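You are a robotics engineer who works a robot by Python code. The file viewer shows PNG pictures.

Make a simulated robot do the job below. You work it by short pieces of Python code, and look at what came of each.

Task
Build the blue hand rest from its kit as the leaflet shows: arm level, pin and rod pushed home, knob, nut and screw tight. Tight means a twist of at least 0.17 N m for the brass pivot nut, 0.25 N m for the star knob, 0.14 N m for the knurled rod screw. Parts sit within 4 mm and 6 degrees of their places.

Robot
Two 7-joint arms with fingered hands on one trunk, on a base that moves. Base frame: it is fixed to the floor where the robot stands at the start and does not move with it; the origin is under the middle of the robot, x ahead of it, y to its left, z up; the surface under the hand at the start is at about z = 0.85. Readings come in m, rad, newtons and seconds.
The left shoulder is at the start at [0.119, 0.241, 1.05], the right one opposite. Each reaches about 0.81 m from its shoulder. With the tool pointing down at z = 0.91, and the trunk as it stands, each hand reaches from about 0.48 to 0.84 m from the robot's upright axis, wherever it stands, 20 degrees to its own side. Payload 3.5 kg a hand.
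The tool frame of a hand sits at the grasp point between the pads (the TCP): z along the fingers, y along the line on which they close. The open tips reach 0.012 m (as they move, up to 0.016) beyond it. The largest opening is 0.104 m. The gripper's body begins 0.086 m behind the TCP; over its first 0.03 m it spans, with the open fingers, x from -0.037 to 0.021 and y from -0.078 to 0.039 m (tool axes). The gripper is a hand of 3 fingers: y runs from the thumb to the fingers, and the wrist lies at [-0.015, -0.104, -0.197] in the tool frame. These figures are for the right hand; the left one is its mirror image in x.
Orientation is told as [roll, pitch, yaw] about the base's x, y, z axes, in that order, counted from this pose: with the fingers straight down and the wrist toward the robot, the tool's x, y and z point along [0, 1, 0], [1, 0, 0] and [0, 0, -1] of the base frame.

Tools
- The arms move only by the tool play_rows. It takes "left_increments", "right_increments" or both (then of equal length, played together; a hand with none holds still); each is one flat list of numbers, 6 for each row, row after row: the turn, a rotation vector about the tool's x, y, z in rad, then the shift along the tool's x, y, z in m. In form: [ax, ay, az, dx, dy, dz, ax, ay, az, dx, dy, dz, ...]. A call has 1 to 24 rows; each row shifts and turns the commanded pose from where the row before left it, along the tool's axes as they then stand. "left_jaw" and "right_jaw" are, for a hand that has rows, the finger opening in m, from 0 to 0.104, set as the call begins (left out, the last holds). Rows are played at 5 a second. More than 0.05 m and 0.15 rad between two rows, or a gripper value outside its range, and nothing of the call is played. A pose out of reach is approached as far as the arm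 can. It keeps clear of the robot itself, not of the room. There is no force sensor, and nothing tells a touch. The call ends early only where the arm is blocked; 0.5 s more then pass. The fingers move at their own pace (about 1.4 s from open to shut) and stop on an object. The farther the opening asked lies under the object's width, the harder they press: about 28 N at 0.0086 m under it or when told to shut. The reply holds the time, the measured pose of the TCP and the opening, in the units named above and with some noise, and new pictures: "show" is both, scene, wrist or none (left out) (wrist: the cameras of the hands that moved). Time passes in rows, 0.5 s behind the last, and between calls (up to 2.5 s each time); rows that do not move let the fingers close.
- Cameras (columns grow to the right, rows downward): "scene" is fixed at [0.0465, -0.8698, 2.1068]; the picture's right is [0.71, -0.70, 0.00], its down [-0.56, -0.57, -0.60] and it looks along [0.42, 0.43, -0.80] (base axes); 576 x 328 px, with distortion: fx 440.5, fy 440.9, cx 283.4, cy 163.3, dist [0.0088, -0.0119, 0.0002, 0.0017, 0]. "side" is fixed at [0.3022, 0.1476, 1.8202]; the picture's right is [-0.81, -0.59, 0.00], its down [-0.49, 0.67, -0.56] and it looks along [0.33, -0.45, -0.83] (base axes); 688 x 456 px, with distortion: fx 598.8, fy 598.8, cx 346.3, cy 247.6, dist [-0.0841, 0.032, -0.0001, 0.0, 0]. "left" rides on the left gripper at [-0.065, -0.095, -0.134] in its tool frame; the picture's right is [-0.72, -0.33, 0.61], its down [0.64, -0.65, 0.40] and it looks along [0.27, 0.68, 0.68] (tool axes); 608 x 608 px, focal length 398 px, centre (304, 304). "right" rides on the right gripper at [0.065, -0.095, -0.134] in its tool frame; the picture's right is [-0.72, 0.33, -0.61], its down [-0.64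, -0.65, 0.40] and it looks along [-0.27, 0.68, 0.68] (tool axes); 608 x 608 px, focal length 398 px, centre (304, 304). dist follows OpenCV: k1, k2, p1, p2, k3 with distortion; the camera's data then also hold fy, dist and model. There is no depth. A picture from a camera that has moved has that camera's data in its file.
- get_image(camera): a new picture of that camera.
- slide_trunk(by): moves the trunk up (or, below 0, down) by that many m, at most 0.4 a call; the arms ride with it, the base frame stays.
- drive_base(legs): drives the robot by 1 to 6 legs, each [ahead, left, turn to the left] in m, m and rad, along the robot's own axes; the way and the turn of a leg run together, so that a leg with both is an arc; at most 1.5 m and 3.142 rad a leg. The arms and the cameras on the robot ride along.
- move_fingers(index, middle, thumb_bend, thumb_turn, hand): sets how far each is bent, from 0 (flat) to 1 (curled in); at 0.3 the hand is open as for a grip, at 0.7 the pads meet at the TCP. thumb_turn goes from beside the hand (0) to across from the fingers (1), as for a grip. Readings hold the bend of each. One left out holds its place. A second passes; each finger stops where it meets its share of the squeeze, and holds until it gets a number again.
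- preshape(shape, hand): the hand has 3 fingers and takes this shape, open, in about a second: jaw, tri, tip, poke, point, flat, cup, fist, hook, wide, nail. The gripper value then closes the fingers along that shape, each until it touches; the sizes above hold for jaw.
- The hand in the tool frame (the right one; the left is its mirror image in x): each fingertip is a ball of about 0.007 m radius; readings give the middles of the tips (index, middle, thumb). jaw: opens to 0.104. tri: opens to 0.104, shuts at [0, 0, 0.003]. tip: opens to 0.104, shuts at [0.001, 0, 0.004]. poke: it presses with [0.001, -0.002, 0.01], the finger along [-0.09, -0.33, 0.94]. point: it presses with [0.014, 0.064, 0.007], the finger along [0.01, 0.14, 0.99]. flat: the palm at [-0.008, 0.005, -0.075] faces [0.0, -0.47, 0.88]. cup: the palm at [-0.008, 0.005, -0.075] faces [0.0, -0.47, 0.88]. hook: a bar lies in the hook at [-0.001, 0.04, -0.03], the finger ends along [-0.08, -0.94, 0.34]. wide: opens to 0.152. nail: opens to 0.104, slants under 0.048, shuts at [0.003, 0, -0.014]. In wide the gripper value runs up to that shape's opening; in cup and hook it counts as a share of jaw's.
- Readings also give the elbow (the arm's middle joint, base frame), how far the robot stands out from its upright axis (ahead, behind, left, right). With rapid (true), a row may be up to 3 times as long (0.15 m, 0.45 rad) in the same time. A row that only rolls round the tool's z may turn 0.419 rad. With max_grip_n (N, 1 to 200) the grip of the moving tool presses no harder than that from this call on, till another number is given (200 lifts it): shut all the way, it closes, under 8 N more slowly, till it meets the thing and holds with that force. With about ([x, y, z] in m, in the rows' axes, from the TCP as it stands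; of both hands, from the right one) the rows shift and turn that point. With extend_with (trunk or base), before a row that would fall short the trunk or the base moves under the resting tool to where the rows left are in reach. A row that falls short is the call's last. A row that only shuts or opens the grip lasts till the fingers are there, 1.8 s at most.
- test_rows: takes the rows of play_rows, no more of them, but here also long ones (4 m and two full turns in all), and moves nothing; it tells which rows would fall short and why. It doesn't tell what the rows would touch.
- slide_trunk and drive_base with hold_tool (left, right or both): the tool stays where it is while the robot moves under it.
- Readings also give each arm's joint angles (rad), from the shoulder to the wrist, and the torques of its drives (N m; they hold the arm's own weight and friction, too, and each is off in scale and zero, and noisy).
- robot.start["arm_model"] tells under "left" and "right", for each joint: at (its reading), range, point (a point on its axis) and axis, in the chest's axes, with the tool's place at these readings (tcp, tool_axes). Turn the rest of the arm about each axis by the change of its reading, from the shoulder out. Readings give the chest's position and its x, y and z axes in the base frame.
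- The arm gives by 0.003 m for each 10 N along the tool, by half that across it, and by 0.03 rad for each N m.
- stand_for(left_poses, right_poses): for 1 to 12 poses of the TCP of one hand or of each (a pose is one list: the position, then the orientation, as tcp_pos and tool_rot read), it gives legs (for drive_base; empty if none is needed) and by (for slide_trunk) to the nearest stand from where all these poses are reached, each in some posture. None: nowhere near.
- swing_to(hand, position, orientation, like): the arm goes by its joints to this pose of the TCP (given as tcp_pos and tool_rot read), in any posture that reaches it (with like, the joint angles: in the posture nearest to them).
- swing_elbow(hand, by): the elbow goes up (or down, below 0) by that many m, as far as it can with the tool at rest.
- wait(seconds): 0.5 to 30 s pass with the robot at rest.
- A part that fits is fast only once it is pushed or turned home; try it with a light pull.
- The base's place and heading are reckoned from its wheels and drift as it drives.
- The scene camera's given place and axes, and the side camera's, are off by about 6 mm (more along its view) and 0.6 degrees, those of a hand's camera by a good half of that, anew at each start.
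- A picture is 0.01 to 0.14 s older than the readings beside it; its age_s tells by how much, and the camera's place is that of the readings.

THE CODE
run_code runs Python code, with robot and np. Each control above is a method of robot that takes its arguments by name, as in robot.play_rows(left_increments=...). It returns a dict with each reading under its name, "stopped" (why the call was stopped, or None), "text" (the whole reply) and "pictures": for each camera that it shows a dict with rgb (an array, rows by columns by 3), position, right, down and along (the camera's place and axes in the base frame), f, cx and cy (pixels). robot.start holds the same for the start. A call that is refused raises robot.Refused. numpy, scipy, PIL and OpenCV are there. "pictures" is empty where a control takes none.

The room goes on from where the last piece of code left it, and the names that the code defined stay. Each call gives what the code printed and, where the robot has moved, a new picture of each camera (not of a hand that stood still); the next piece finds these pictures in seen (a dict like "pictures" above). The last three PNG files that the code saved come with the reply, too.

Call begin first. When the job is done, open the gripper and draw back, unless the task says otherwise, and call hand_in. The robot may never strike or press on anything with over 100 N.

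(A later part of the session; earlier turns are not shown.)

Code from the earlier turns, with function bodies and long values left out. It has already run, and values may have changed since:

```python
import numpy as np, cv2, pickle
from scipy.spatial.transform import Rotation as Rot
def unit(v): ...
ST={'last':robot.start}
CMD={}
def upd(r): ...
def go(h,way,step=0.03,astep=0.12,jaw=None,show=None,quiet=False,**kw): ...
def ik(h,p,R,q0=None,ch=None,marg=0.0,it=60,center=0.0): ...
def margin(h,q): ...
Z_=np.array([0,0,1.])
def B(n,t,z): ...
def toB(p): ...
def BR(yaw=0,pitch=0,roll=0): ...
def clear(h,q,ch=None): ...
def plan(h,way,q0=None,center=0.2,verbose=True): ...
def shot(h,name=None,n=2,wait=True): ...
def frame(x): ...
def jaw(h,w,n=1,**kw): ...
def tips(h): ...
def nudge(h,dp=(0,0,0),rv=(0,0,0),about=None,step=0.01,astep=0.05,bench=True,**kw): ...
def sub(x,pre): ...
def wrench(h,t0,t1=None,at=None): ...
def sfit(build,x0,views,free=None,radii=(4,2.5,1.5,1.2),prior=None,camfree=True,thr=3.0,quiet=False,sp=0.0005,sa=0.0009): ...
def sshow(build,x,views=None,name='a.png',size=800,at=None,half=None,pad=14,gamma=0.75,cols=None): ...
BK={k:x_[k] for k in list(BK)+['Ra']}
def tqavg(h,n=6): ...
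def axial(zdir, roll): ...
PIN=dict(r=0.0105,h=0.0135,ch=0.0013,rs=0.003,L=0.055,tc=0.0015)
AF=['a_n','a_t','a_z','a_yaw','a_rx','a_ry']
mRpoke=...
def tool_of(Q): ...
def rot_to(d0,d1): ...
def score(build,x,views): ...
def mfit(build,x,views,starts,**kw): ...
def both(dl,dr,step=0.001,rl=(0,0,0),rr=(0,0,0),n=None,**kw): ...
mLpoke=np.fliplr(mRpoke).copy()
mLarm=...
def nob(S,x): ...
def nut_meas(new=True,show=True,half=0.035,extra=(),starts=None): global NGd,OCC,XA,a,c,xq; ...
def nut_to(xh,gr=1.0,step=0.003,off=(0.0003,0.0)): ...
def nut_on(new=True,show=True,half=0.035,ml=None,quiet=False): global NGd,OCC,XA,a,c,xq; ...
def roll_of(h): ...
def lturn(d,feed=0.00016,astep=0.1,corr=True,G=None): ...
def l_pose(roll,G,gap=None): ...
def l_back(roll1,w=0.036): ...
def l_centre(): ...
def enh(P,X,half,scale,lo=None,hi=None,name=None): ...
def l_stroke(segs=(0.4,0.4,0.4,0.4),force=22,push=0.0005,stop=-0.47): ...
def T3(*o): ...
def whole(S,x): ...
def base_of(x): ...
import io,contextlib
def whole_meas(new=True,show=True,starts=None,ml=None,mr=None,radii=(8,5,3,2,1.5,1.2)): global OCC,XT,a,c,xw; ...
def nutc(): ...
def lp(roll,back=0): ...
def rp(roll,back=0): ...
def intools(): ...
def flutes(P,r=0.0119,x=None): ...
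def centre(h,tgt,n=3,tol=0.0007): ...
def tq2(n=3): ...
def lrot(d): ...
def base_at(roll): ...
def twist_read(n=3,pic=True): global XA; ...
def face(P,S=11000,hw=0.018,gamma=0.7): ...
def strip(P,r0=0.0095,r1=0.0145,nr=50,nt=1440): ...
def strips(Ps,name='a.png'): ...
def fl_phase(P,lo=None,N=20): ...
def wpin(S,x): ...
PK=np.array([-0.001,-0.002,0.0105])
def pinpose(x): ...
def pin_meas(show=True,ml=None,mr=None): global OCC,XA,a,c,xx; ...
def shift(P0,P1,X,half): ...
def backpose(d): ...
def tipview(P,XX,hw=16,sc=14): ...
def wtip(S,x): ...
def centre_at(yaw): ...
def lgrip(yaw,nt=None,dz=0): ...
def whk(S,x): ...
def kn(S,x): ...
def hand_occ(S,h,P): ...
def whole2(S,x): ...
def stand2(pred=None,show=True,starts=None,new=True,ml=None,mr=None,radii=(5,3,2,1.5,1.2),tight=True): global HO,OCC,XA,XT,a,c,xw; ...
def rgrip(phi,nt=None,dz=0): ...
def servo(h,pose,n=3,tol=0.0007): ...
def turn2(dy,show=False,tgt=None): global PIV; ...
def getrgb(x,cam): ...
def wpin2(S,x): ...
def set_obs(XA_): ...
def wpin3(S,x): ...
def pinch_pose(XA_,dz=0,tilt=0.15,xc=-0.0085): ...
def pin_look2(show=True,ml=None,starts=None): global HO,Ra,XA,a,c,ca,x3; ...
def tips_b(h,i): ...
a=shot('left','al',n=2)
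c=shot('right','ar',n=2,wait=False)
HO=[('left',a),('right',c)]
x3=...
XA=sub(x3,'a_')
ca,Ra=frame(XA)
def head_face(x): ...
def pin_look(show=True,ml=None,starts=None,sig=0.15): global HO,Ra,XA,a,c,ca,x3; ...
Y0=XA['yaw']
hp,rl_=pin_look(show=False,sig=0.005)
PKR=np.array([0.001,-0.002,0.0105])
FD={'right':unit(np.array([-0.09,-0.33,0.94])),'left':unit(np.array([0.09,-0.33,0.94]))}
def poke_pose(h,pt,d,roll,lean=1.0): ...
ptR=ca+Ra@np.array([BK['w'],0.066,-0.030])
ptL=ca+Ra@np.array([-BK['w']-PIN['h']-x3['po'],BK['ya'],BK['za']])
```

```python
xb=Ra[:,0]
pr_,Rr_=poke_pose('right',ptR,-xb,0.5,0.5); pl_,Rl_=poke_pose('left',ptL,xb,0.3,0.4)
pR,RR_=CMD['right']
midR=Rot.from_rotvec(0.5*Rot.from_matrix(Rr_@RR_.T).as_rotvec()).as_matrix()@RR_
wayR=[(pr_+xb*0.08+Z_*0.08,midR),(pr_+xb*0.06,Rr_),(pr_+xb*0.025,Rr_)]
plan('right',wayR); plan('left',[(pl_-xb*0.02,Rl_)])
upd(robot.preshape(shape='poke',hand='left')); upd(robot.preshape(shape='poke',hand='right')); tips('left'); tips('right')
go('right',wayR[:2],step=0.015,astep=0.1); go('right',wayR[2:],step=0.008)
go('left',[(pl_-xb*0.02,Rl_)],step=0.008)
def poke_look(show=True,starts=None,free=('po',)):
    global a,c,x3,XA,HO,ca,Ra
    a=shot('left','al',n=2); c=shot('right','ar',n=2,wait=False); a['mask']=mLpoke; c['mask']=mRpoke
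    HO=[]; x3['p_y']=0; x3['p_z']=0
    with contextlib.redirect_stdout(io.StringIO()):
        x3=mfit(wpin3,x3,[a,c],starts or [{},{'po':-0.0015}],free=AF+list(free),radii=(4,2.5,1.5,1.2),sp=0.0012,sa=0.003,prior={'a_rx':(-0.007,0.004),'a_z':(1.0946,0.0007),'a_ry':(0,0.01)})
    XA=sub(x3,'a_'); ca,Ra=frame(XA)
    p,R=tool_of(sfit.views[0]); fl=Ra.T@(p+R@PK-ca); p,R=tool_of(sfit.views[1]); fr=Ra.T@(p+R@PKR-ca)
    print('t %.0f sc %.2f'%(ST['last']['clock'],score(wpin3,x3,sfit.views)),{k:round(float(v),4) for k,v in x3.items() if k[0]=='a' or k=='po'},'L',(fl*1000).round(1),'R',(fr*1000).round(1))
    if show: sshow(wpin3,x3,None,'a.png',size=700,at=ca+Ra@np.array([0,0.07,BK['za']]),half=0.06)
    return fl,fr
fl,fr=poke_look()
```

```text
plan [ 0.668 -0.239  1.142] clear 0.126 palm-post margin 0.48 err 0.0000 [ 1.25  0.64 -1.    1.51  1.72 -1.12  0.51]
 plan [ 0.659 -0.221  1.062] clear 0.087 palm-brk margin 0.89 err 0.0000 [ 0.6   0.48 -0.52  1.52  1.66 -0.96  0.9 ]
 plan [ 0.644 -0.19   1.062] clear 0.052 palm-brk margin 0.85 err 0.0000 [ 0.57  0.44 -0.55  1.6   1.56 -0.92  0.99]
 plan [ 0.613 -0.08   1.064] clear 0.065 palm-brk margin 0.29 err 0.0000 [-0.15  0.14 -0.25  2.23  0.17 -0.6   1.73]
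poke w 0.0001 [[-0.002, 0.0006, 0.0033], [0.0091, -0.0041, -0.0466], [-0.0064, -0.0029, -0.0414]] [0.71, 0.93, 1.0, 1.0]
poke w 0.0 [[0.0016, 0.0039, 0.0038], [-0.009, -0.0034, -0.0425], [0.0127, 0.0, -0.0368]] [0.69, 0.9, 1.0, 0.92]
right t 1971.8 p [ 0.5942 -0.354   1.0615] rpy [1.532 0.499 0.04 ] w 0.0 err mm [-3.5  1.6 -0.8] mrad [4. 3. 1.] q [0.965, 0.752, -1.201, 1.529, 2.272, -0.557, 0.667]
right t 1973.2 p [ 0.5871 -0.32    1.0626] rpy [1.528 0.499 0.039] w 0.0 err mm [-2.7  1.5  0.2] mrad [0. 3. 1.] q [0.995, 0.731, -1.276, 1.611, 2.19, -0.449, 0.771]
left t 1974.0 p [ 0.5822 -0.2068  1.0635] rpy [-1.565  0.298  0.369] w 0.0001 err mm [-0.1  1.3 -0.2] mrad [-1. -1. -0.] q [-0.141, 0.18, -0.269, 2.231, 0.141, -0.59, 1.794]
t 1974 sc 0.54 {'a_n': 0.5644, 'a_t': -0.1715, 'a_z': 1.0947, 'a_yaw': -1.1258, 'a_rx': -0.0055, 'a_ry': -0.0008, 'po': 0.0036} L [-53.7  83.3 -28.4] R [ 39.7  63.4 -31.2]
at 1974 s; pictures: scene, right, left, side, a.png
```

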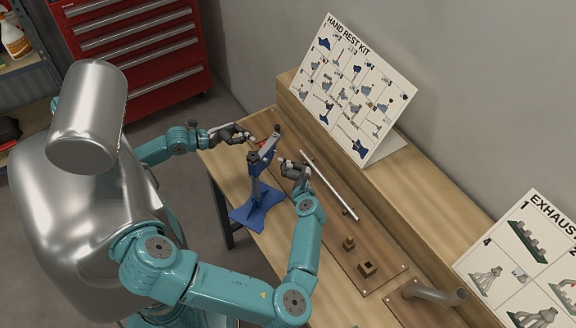

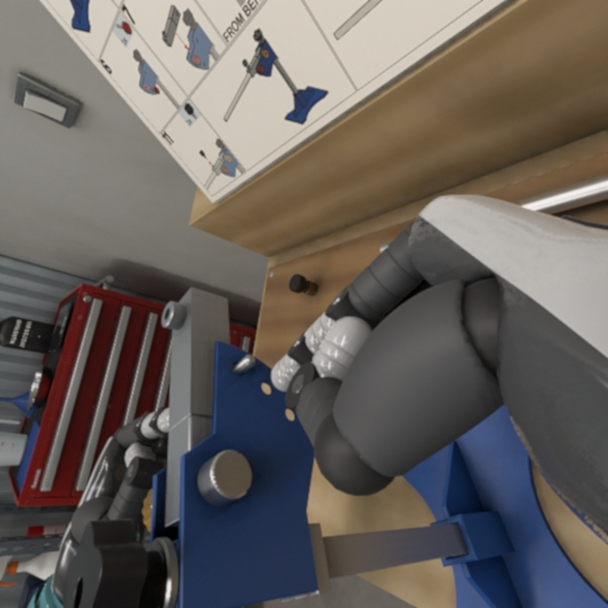

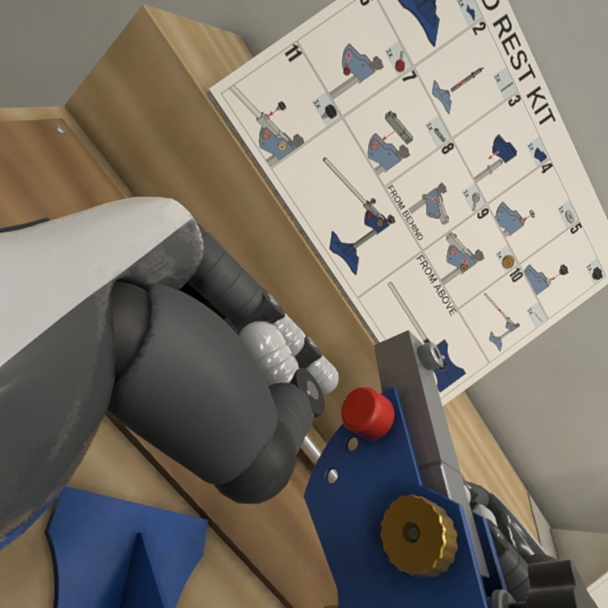

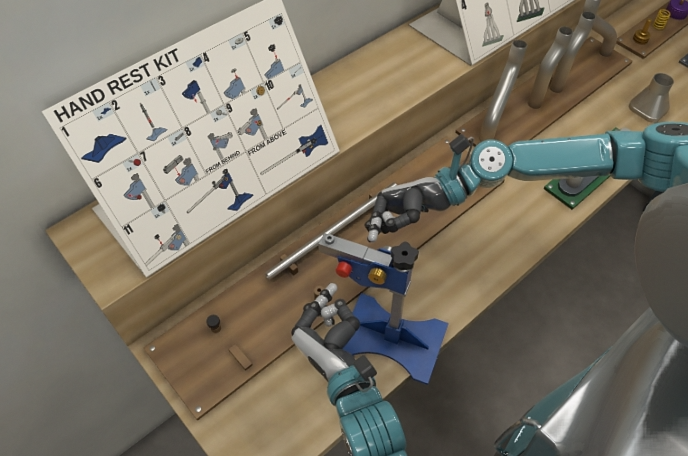

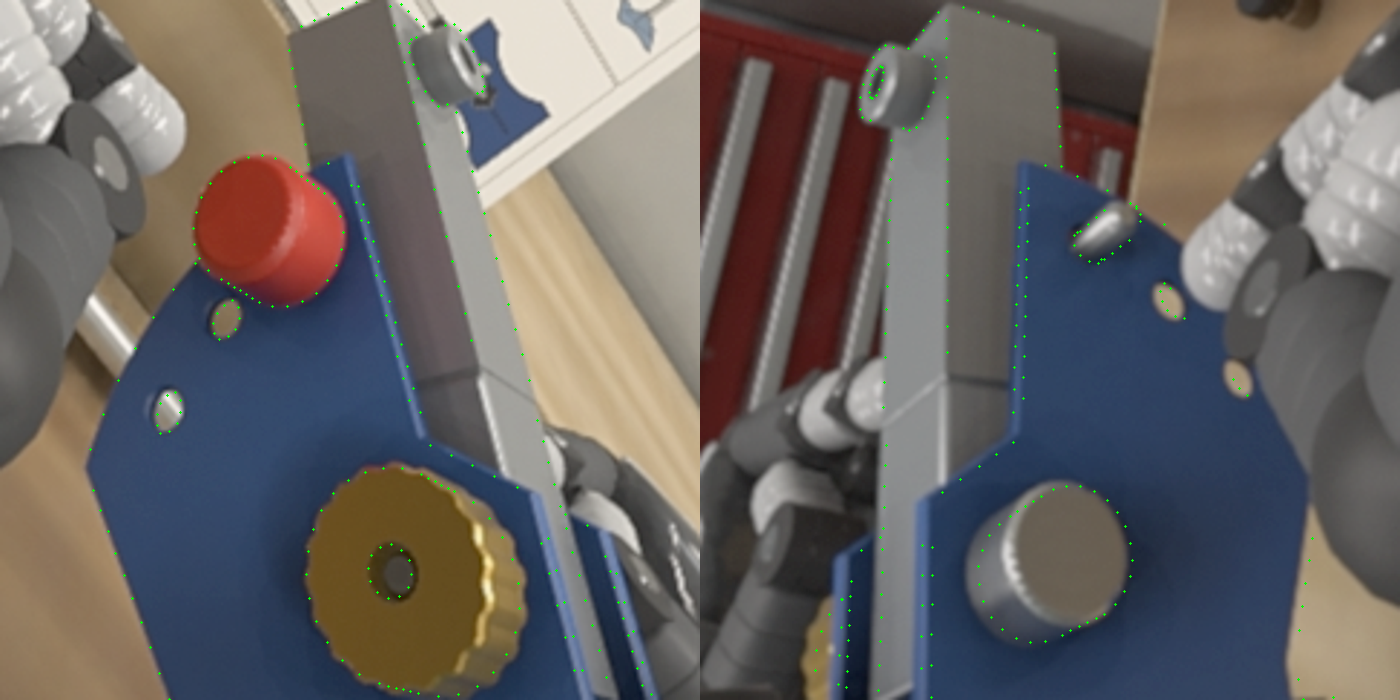

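```python
def ball_b():
    out=[]
    for i,h in enumerate(('left','right')):
        p,R=tool_of(sfit.views[i]); out.append(Ra.T@(p+R@np.array(ST['last'][h+'_fingertips'][0])-ca))
    return out
bl,br=ball_b(); print(bl*1000,br*1000)
tl=np.array([-BK['w']-PIN['h']-x3['po']-0.007-0.003,BK['ya'],BK['za']-0.0004]); tr=np.array([BK['w']+0.007+0.003,0.067,-0.030])
both(Ra@(tl-bl),Ra@(tr-br),step=0.004)
poke_look(show=False); bl,br=ball_b(); print((bl*1000).round(1),(br*1000).round(1))
tl[0]+=0.0015; tr[0]-=0.0015
both(Ra@(tl-bl),Ra@(tr-br),step=0.001)
tL0,tR0,_,_=tq2(3)
poke_look(show=False); bl,br=ball_b(); print((bl*1000).round(1),(br*1000).round(1))
X0=dict(XA)
for k in range(7):
    # keep the bracket where it is: bias the two steps by its drift
    c0_,R0_=frame(X0); drift=R0_[:,0]@((ca+Ra@[0,0.075,-0.03])-(c0_+R0_@[0,0.075,-0.03]))
    b=np.clip(-drift*0.7,-0.001,0.001)
    both(Ra[:,0]*(0.0015+b),Ra[:,0]*(-0.0015+b),step=0.0008)
    poke_look(show=False); bl,br=ball_b()
    FL=wrench('left',tL0); FR=wrench('right',tR0); xbb=toB(Ra[:,0])
    print('    drift %.1f'%(drift*1000),'balls',(bl*1000).round(1),(br*1000).round(1),'F %.1f %.1f'%(FL[:3]@xbb,FR[:3]@xbb),'tips',ST['last']['left_fingertips'][0],ST['last']['right_fingertips'][0])
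    if abs(XA['yaw']-X0['yaw'])>0.06 or abs(XA['ry'])>0.02 or np.abs(bl[1:]-tl[1:]).max()>0.005 or np.abs(br[1:]-tr[1:]).max()>0.006 or score(wpin3,x3,sfit.views)<0.4: print('abort'); break
    if abs(FL[:3]@xbb)>17: break
sshow(wpin3,x3,None,'a.png',size=700,at=ca+Ra@np.array([0,0.07,BK['za']]),half=0.06)
```

```text
[-61.1691  85.0577 -28.1254] [ 47.2193  64.3973 -30.6043]
t 1976 sc 0.54 {'a_n': 0.5646, 'a_t': -0.1701, 'a_z': 1.0944, 'a_yaw': -1.1301, 'a_rx': -0.0119, 'a_ry': 0.0047, 'po': 0.0034} L [-34.2  81.7 -28.6] R [ 19.   64.8 -30.2]
[-41.7  83.4 -28.4] [ 26.5  65.8 -29.5]
t 1980 sc 0.51 {'a_n': 0.5655, 'a_t': -0.1706, 'a_z': 1.0945, 'a_yaw': -1.1251, 'a_rx': -0.0082, 'a_ry': 0.006, 'po': 0.0028} L [-32.8  81.8 -29.7] R [ 14.3  67.1 -30.6]
[-40.5  83.5 -29.6] [ 20.8  68.5 -29.9]
t 1981 sc 0.59 {'a_n': 0.5644, 'a_t': -0.1702, 'a_z': 1.0946, 'a_yaw': -1.1414, 'a_rx': -0.0088, 'a_ry': 0.0047, 'po': 0.0017} L [-31.9  81.6 -31.1] R [ 15.1  67.7 -31.1]
    drift 0.0 balls [-39.7  82.3 -30.9] [ 23.5  69.1 -31.2] F 1.8 -2.0 tips [-0.0017, -0.0002, 0.0029] [0.0019, 0.0006, 0.0025]
t 1983 sc 0.58 {'a_n': 0.565, 'a_t': -0.1702, 'a_z': 1.0946, 'a_yaw': -1.136, 'a_rx': -0.0113, 'a_ry': 0.004, 'po': 0.0017} L [-31.6  81.4 -30.1] R [ 14.5  67.  -30.8]
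    drift 0.4 balls [-39.4  82.2 -29.9] [ 22.   68.2 -30.5] F 5.3 -4.9 tips [-0.0017, -0.0002, 0.0029] [0.0022, 0.0002, 0.0034]
t 1985 sc 0.59 {'a_n': 0.5644, 'a_t': -0.1688, 'a_z': 1.0945, 'a_yaw': -1.143, 'a_rx': -0.0097, 'a_ry': -0.0024, 'po': 0.0012} L [-30.6  81.6 -30.7] R [ 14.9  67.7 -31.6]
    drift 0.3 balls [-38.4  82.3 -30.5] [ 22.4  67.5 -29.3] F 8.3 -9.0 tips [-0.0017, -0.0002, 0.0029] [0.0033, -0.002, 0.003]
t 1990 sc 0.54 {'a_n': 0.564, 'a_t': -0.1688, 'a_z': 1.0946, 'a_yaw': -1.1496, 'a_rx': -0.0091, 'a_ry': -0.0052, 'po': 0.0012} L [-30.2  81.  -30.4] R [ 14.3  67.3 -32.4]
    drift -0.5 balls [-38.1  81.4 -30. ] [ 21.8  67.1 -30.1] F 10.6 -11.7 tips [-0.0017, -0.0004, 0.0028] [0.0033, -0.002, 0.003]
t 1996 sc 0.61 {'a_n': 0.5652, 'a_t': -0.1689, 'a_z': 1.0946, 'a_yaw': -1.1494, 'a_rx': -0.0085, 'a_ry': -0.0039, 'po': 0.0013} L [-30.1  81.7 -31.5] R [ 15.   68.3 -31.6]
    drift -0.1 balls [-37.9  82.  -31.2] [ 22.5  68.1 -29.3] F 9.7 -14.0 tips [-0.0017, -0.0004, 0.0028] [0.0033, -0.002, 0.003]
t 2001 sc 0.56 {'a_n': 0.5652, 'a_t': -0.1691, 'a_z': 1.0941, 'a_yaw': -1.1475, 'a_rx': -0.0089, 'a_ry': -0.0052, 'po': 0.0014} L [-30.5  81.  -30.5] R [ 14.8  67.7 -31.3]
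    drift 0.5 balls [-38.4  81.4 -30.1] [ 22.5  68.4 -30.9] F 17.3 -18.5 tips [-0.0017, -0.0004, 0.0028] [0.002, -0.0003, 0.003]
at 2003 s; pictures: scene, right, left, side, a.png
```

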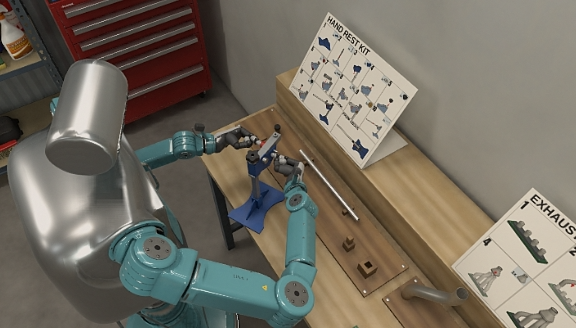

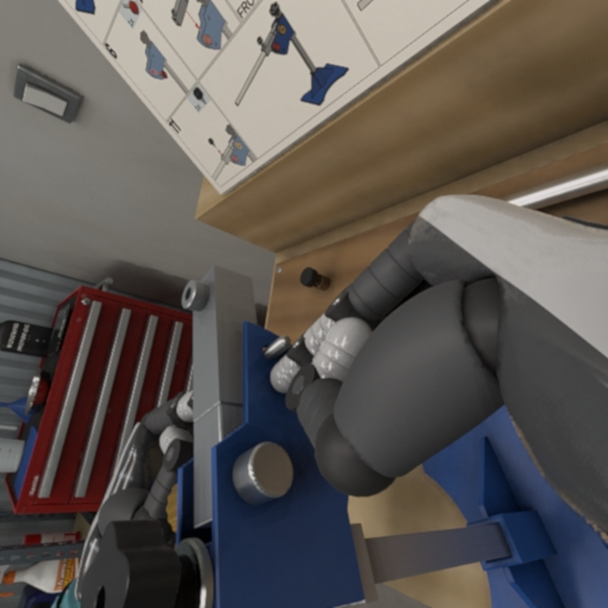

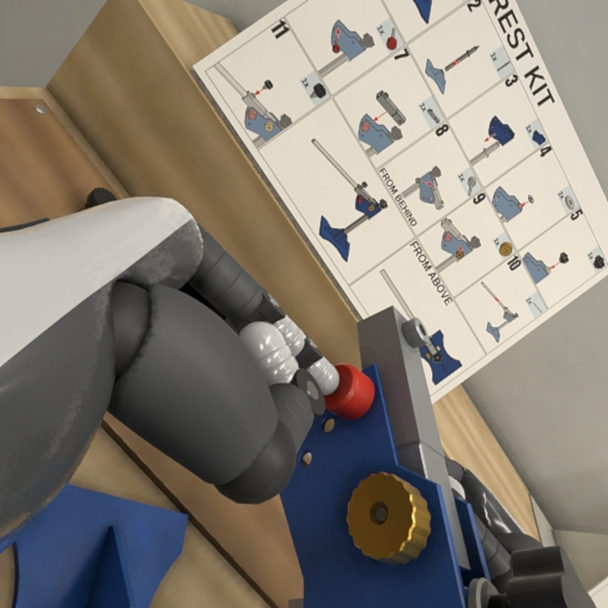

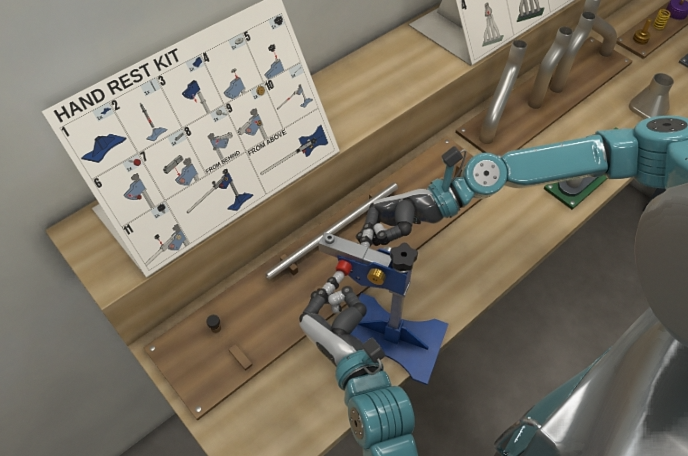

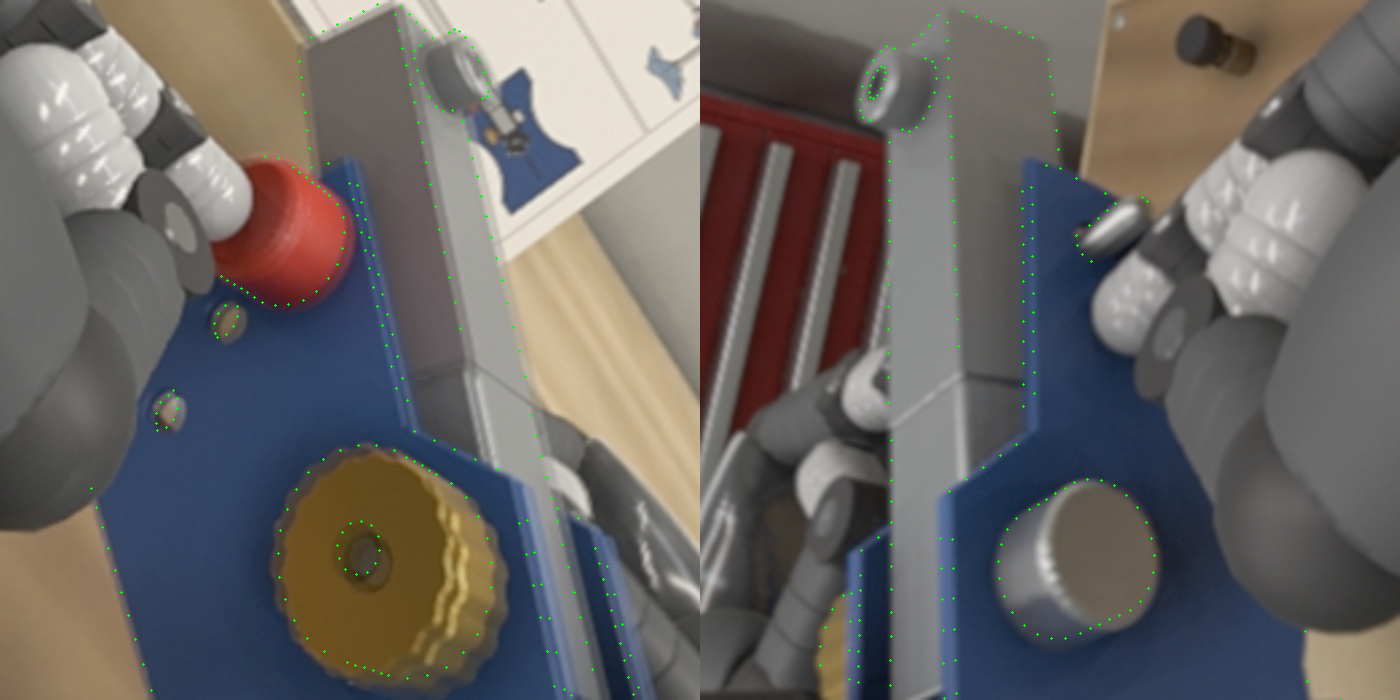

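```python
both(-Ra[:,0]*0.010,Ra[:,0]*0.010,step=0.002)
both(-Ra[:,0]*0.015,Ra[:,0]*0.015,step=0.005)
fl,fr=poke_look()
```

```text
t 2009 sc 0.46 {'a_n': 0.5642, 'a_t': -0.1704, 'a_z': 1.0945, 'a_yaw': -1.1492, 'a_rx': -0.0086, 'a_ry': -0.0032, 'po': 0.0016} L [-49.4  81.5 -30. ] R [ 26.8  67.  -30. ]
at 2009 s; pictures: scene, right, left, side, a.png
```

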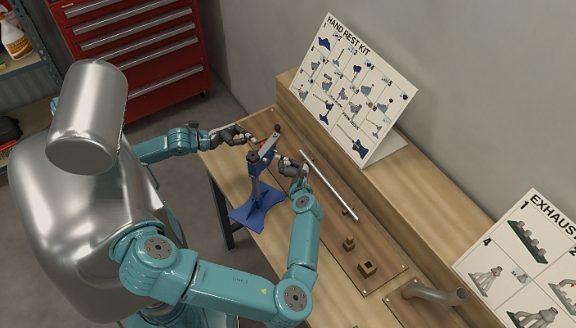

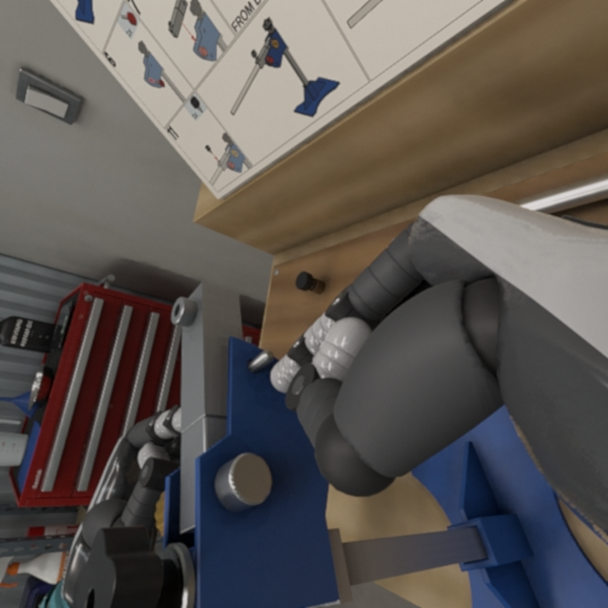

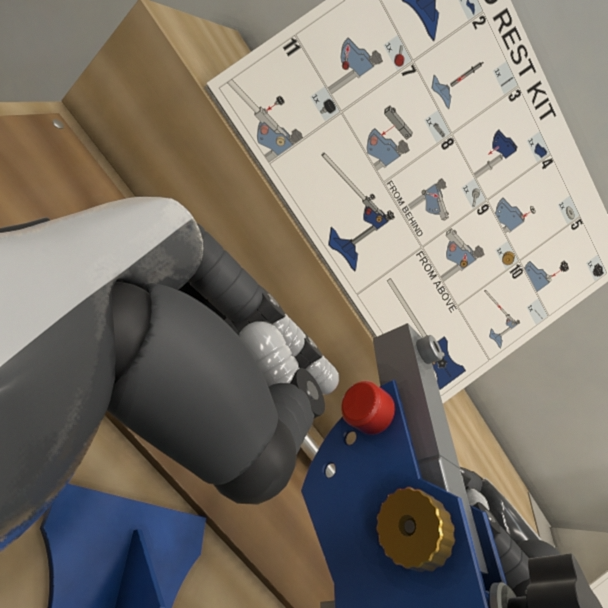

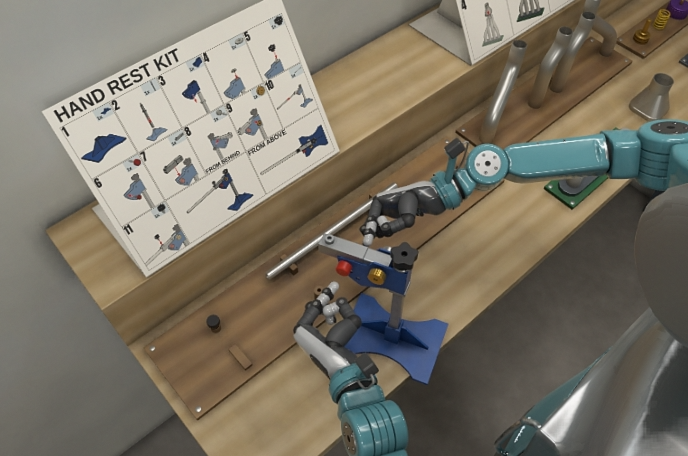

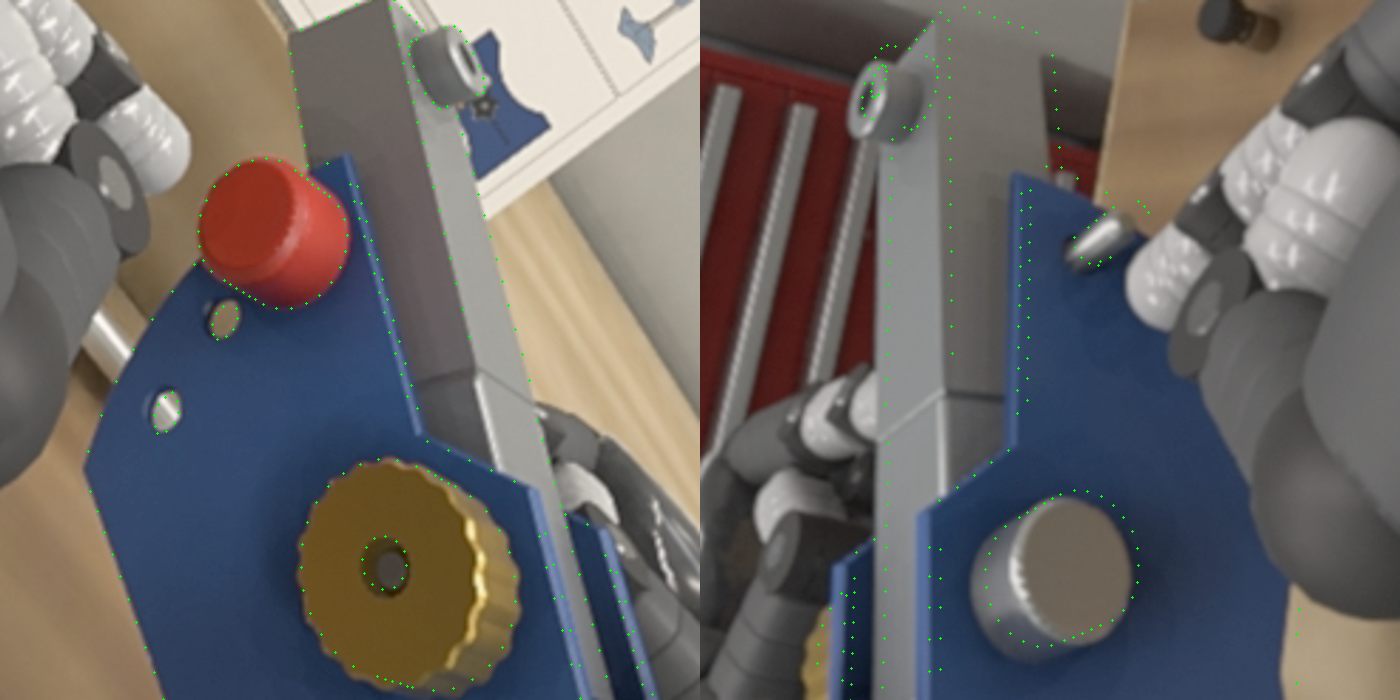

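```python
both(Ra[:,0]*0.0,Ra[:,0]*0.012,step=0.004)
nudge('right',Ra@np.array([0,0.0155,0.001]),bench=False,step=0.004,quiet=True)
poke_look(show=False,starts=[{},{'a_t':0.002},{'a_t':-0.002},{'a_n':0.002},{'a_n':-0.002}]); bl,br=ball_b(); print((br*1000).round(1))
tr=np.array([0.0286-0.0015+0.0075+0.002,BK['ya'],BK['za']-0.0004])
nudge('right',Ra@(tr-br),bench=False,step=0.002,quiet=True)
tR0=tqavg('right',3)[0]
poke_look(show=False); bl,br=ball_b(); print((br*1000).round(1)); X0=dict(XA)
for k in range(4):
    nudge('right',Ra@np.array([-0.0018,(tr[1]-br[1])*0.6,(tr[2]-br[2])*0.6]),bench=False,step=0.001,quiet=True)
    poke_look(show=False,starts=[{},{'po':0.0015},{'a_yaw':0.015}]); bl,br=ball_b()
    print('   ball',(br*1000).round(1),'F %.1f'%(wrench('right',tR0)[:3]@toB(Ra[:,0])))
    if x3['po']>0.0035 or XA['ry']<-0.014: break
sshow(wpin3,x3,None,'a.png',size=700,at=ca+Ra@np.array([0,0.07,BK['za']]),half=0.06)
```

```text
t 2011 sc 0.61 {'a_n': 0.5649, 'a_t': -0.1695, 'a_z': 1.0947, 'a_yaw': -1.1391, 'a_rx': -0.0093, 'a_ry': -0.0013, 'po': 0.0015} L [-49.2  81.6 -29.9] R [ 41.8  82.  -29.6]
[ 49.7  82.3 -28.8]
t 2015 sc 0.50 {'a_n': 0.5648, 'a_t': -0.17, 'a_z': 1.0946, 'a_yaw': -1.1427, 'a_rx': -0.01, 'a_ry': -0.0037, 'po': 0.0016} L [-49.2  81.6 -29.9] R [ 27.6  83.4 -28.6]
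[ 35.5  83.7 -27.8]
t 2016 sc 0.61 {'a_n': 0.5653, 'a_t': -0.1696, 'a_z': 1.0945, 'a_yaw': -1.1362, 'a_rx': -0.0102, 'a_ry': 0.0013, 'po': 0.0016} L [-49.2  81.3 -29.7] R [ 28.1  83.5 -30.5]
   ball [ 36.   83.7 -29.6] F 0.3
t 2018 sc 0.51 {'a_n': 0.5653, 'a_t': -0.1702, 'a_z': 1.0948, 'a_yaw': -1.1399, 'a_rx': -0.0098, 'a_ry': -0.0064, 'po': 0.0018} L [-48.9  81.6 -29.6] R [ 23.1  83.8 -30.9]
   ball [ 30.3  86.3 -32.6] F -1.1
t 2020 sc 0.46 {'a_n': 0.5645, 'a_t': -0.17, 'a_z': 1.0947, 'a_yaw': -1.1365, 'a_rx': -0.0087, 'a_ry': -0.0069, 'po': 0.003} L [-47.8  82.3 -29.8] R [ 22.9  81.6 -28.3]
   ball [ 32.5  82.5 -27.1] F -1.6
t 2021 sc 0.30 {'a_n': 0.5625, 'a_t': -0.1683, 'a_z': 1.0946, 'a_yaw': -1.156, 'a_rx': -0.0052, 'a_ry': -0.0153, 'po': 0.0023} L [-47.4  83.9 -31. ] R [ 22.1  83.9 -30.2]
   ball [ 32.   80.  -25.4] F -2.8
at 2021 s; pictures: scene, right, side, a.png
```

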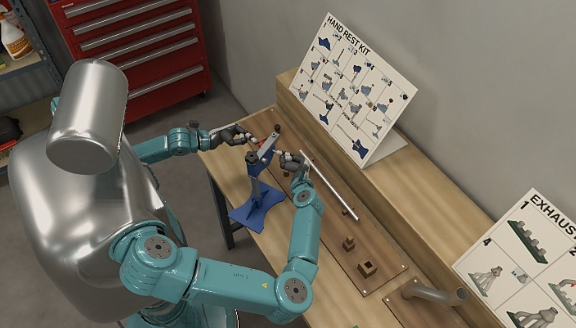

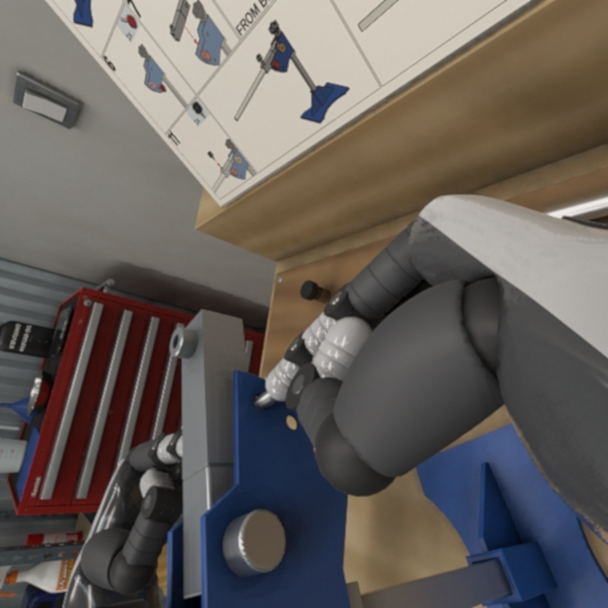

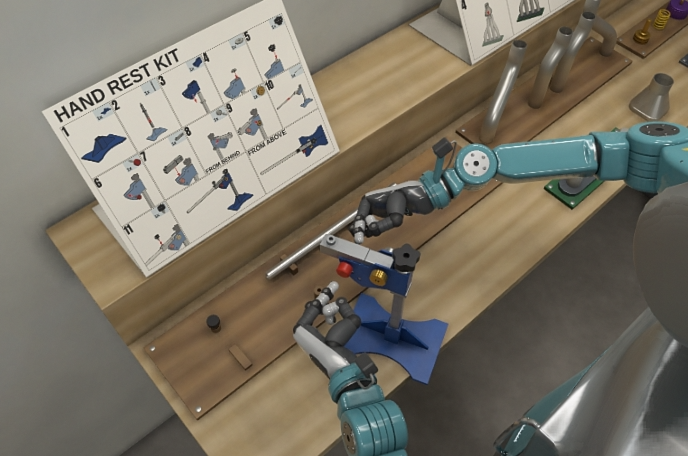

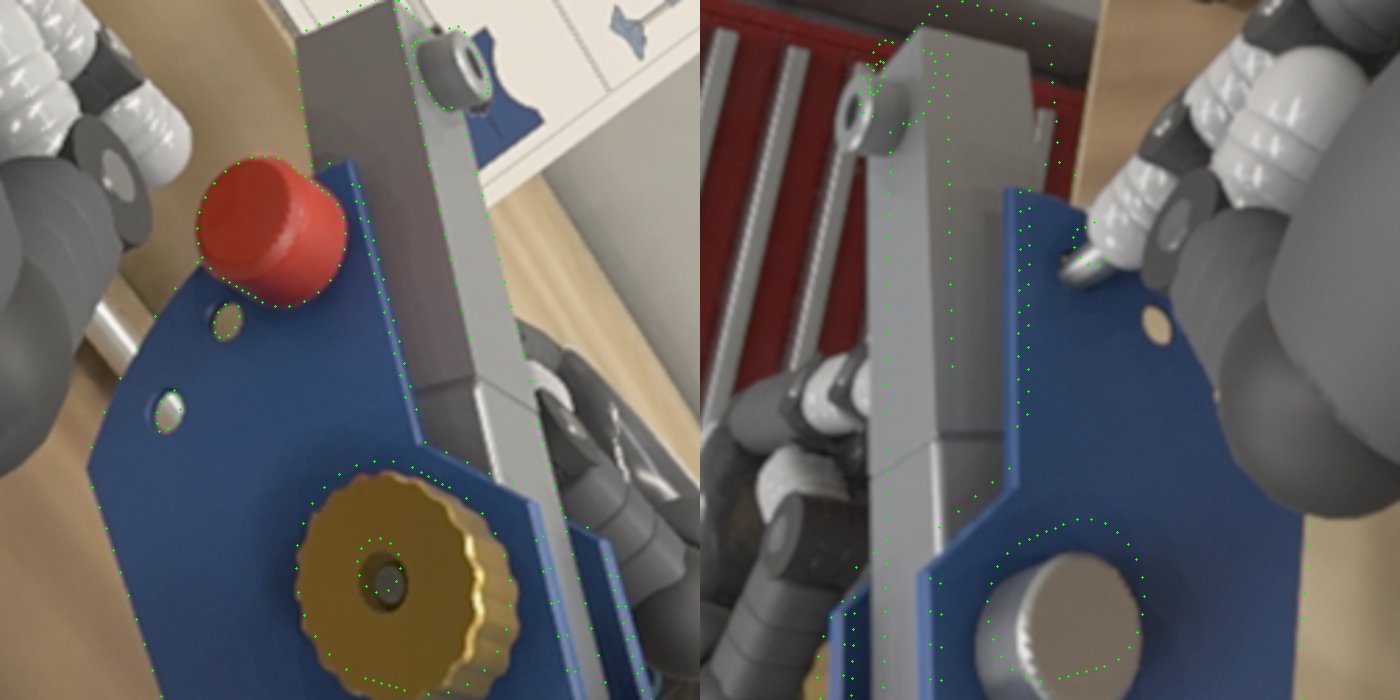

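```python
nudge('right',Ra[:,0]*0.025,bench=False,step=0.004,quiet=True)
x3.update({'a_'+k:v for k,v in X0.items()}); x3['po']=0.002
def poke_look(show=True,starts=None,free=('po',),radii=(8,5,3,2,1.5,1.2)):
    global a,c,x3,XA,HO,ca,Ra
    a=shot('left','al',n=2); c=shot('right','ar',n=2,wait=False); a['mask']=mLpoke; c['mask']=mRpoke
    HO=[]; x3['p_y']=0; x3['p_z']=0
    with contextlib.redirect_stdout(io.StringIO()):
        x3=mfit(wpin3,x3,[a,c],starts or [{},{'po':-0.0015}],free=AF+list(free),radii=radii,sp=0.0018,sa=0.003,prior={'a_rx':(-0.007,0.004),'a_z':(1.0946,0.0007),'a_ry':(0,0.01)})
    XA=sub(x3,'a_'); ca,Ra=frame(XA)
    p,R=tool_of(sfit.views[0]); fl=Ra.T@(p+R@PK-ca); p,R=tool_of(sfit.views[1]); fr=Ra.T@(p+R@PKR-ca)
    print('t %.0f sc %.2f'%(ST['last']['clock'],score(wpin3,x3,sfit.views)),{k:round(float(v),4) for k,v in x3.items() if k[0]=='a' or k=='po'},'L',(fl*1000).round(1),'R',(fr*1000).round(1))
    if show: sshow(wpin3,x3,None,'a.png',size=700,at=ca+Ra@np.array([0,0.07,BK['za']]),half=0.06)
    return fl,fr
poke_look(starts=[{},{'a_t':0.002},{'a_t':-0.002},{'a_n':0.002},{'a_n':-0.002},{'po':0.002}])
```

```text
t 2024 sc 0.62 {'a_n': 0.5643, 'a_t': -0.1695, 'a_z': 1.0946, 'a_yaw': -1.139, 'a_rx': -0.0088, 'a_ry': 0.0022, 'po': 0.0034} L [-49.6  81.6 -30. ] R [ 47.3  82.4 -29.7]
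at 2024 s; pictures: scene, right, side, a.png
```

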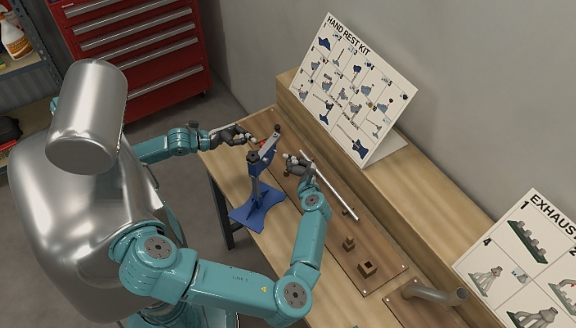

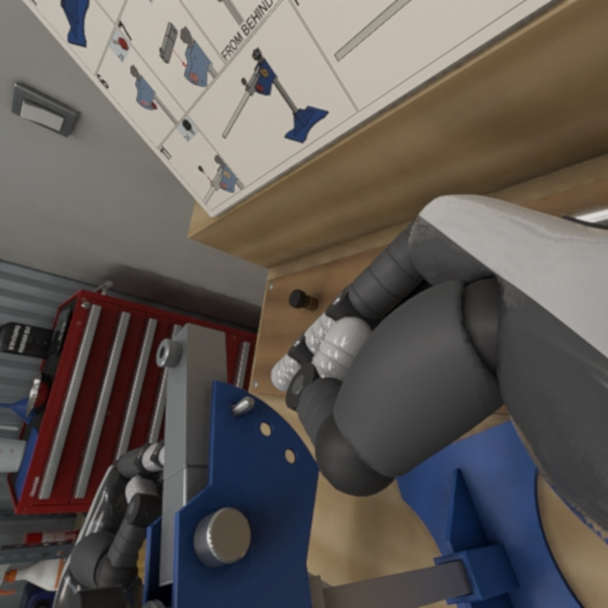

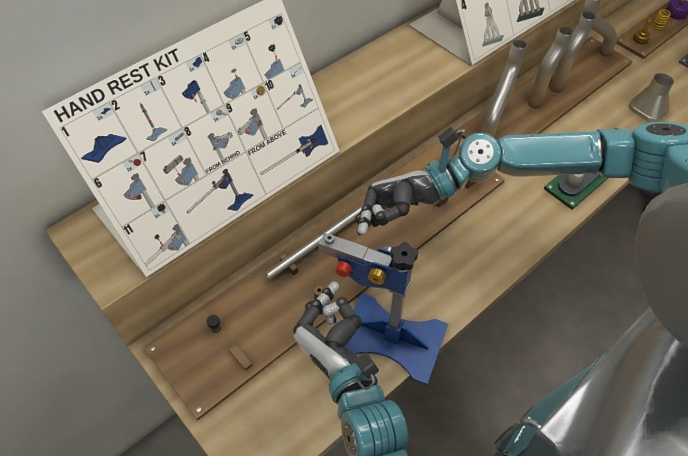

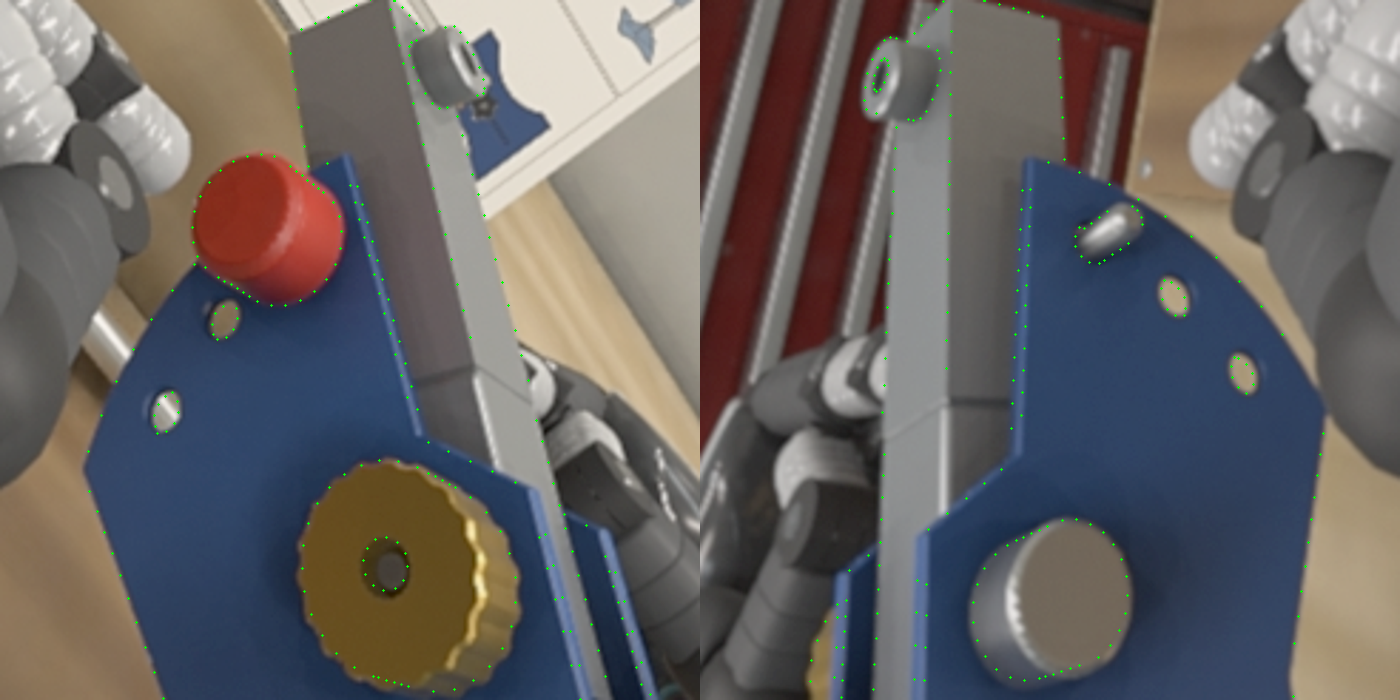

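```python
bl,br=ball_b()
tl=np.array([-BK['w']-PIN['h']-x3['po']-0.0085,BK['ya'],BK['za']-0.0004])
nudge('left',Ra@(tl-bl),bench=False,step=0.004,quiet=True)
nudge('left',Ra[:,0]*0.006,bench=False,step=0.001,quiet=True)
poke_look(show=False,starts=[{},{'po':-0.002,'a_yaw':-0.01}])
nudge('left',-Ra[:,0]*0.03,bench=False,step=0.005,quiet=True)
poke_look(show=False)
set_obs(XA)
def base_pt(n,t,yaw,x,y,z):
    return B(n+x*np.cos(yaw)-y*np.sin(yaw),t+x*np.sin(yaw)+y*np.cos(yaw),z)
BALL={'left':np.array([-0.0018,0.0,0.003]),'right':np.array([0.002,0.001,0.003])}
for h,sg,yaws in (('left',1,(-0.6,-0.9,-1.2,-1.5)),('right',-1,(0.6,0.9,1.2,1.5))):
    for yw in yaws:
        for pit in (-0.2,-0.45):
            R=BR(yw,pit); out=[]
            for by in (-1.13,-0.55,0.0):
                n,t=centre_at(by); p=base_pt(n,t,by,-0.05*sg,0.091*sg,0.858)-R@BALL[h]
                set_obs(dict(XA,n=n,t=t,yaw=by)); q,e=ik(h,p,R,center=0.2); cl=clear(h,q)
                out.append('e%.3f m%.2f c%.3f %s'%(e,margin(h,q),cl[0],cl[1]))
            print(h,yw,pit,toB(R[:,2]).round(2),out)
set_obs(XA)
```

```text
t 2027 sc 0.54 {'a_n': 0.5648, 'a_t': -0.1708, 'a_z': 1.0945, 'a_yaw': -1.1659, 'a_rx': -0.007, 'a_ry': 0.0086, 'po': 0.0063} L [-31.8  82.5 -30.5] R [ 43.4  84.  -29.1]
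t 2029 sc 0.62 {'a_n': 0.5648, 'a_t': -0.1702, 'a_z': 1.0944, 'a_yaw': -1.146, 'a_rx': -0.0087, 'a_ry': 0.0065, 'po': 0.0025} L [-56.7  81.9 -29.3] R [ 46.3  82.6 -29.3]
left -0.6 -0.2 [ 0.16 -0.11 -0.98] ['e0.000 m0.74 c0.026 palm-bench', 'e0.000 m0.56 c0.026 palm-bench', 'e0.000 m0.47 c0.026 palm-bench']
left -0.6 -0.45 [ 0.36 -0.25 -0.9 ] ['e0.000 m0.75 c0.010 palm-bench', 'e0.000 m0.59 c0.010 palm-bench', 'e0.000 m0.51 c0.011 palm-bench']
left -0.9 -0.2 [ 0.12 -0.16 -0.98] ['e0.000 m0.70 c0.026 palm-bench', 'e0.000 m0.65 c0.026 palm-bench', 'e0.000 m0.55 c0.026 palm-bench']
left -0.9 -0.45 [ 0.27 -0.34 -0.9 ] ['e0.000 m0.88 c0.010 palm-bench', 'e0.000 m0.70 c0.010 palm-bench', 'e0.000 m0.60 c0.010 palm-bench']
left -1.2 -0.2 [ 0.07 -0.19 -0.98] ['e0.000 m0.42 c0.026 palm-bench', 'e0.000 m0.35 c0.026 palm-bench', 'e0.000 m0.36 c0.026 palm-bench']
left -1.2 -0.45 [ 0.16 -0.41 -0.9 ] ['e0.000 m1.08 c0.010 palm-bench', 'e0.000 m0.88 c0.010 palm-bench', 'e0.000 m0.75 c0.010 palm-bench']
left -1.5 -0.2 [ 0.01 -0.2  -0.98] ['e0.000 m0.89 c0.026 palm-bench', 'e0.000 m0.85 c0.026 palm-bench', 'e0.000 m0.70 c0.026 palm-bench']
left -1.5 -0.45 [ 0.03 -0.43 -0.9 ] ['e0.000 m0.97 c0.010 palm-bench', 'e0.000 m1.11 c0.010 palm-bench', 'e0.000 m0.95 c0.010 palm-bench']
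right 0.6 -0.2 [ 0.16  0.11 -0.98] ['e0.000 m0.36 c0.034 palm-bench', 'e0.000 m0.52 c0.026 palm-bench', 'e0.000 m0.79 c0.026 palm-bench']
right 0.6 -0.45 [ 0.36  0.25 -0.9 ] ['e0.000 m0.42 c0.029 palm-bench', 'e0.000 m0.56 c0.009 palm-bench', 'e0.000 m0.80 c0.009 palm-bench']
right 0.9 -0.2 [ 0.12  0.16 -0.98] ['e0.000 m0.44 c0.029 palm-bench', 'e0.000 m0.62 c0.026 palm-bench', 'e0.000 m0.91 c0.026 palm-bench']
right 0.9 -0.45 [ 0.27  0.34 -0.9 ] ['e0.000 m0.51 c0.018 palm-bench', 'e0.000 m0.68 c0.009 palm-bench', 'e0.000 m0.95 c0.009 palm-bench']
right 1.2 -0.2 [ 0.07  0.19 -0.98] ['e0.000 m0.55 c0.026 palm-bench', 'e0.000 m0.77 c0.026 palm-bench', 'e0.000 m1.03 c0.026 palm-bench']
right 1.2 -0.45 [ 0.16  0.41 -0.9 ] ['e0.000 m0.65 c0.010 palm-bench', 'e0.000 m0.86 c0.009 palm-bench', 'e0.000 m0.95 c0.009 palm-bench']
right 1.5 -0.2 [ 0.01  0.2  -0.98] ['e0.000 m0.69 c0.026 palm-bench', 'e0.000 m0.94 c0.026 palm-bench', 'e0.000 m0.90 c0.026 palm-bench']
right 1.5 -0.45 [ 0.03  0.43 -0.9 ] ['e0.000 m0.83 c0.009 palm-bench', 'e0.000 m0.98 c0.009 palm-bench', 'e0.000 m0.82 c0.009 palm-bench']
at 2029 s; pictures: scene, left, side
```

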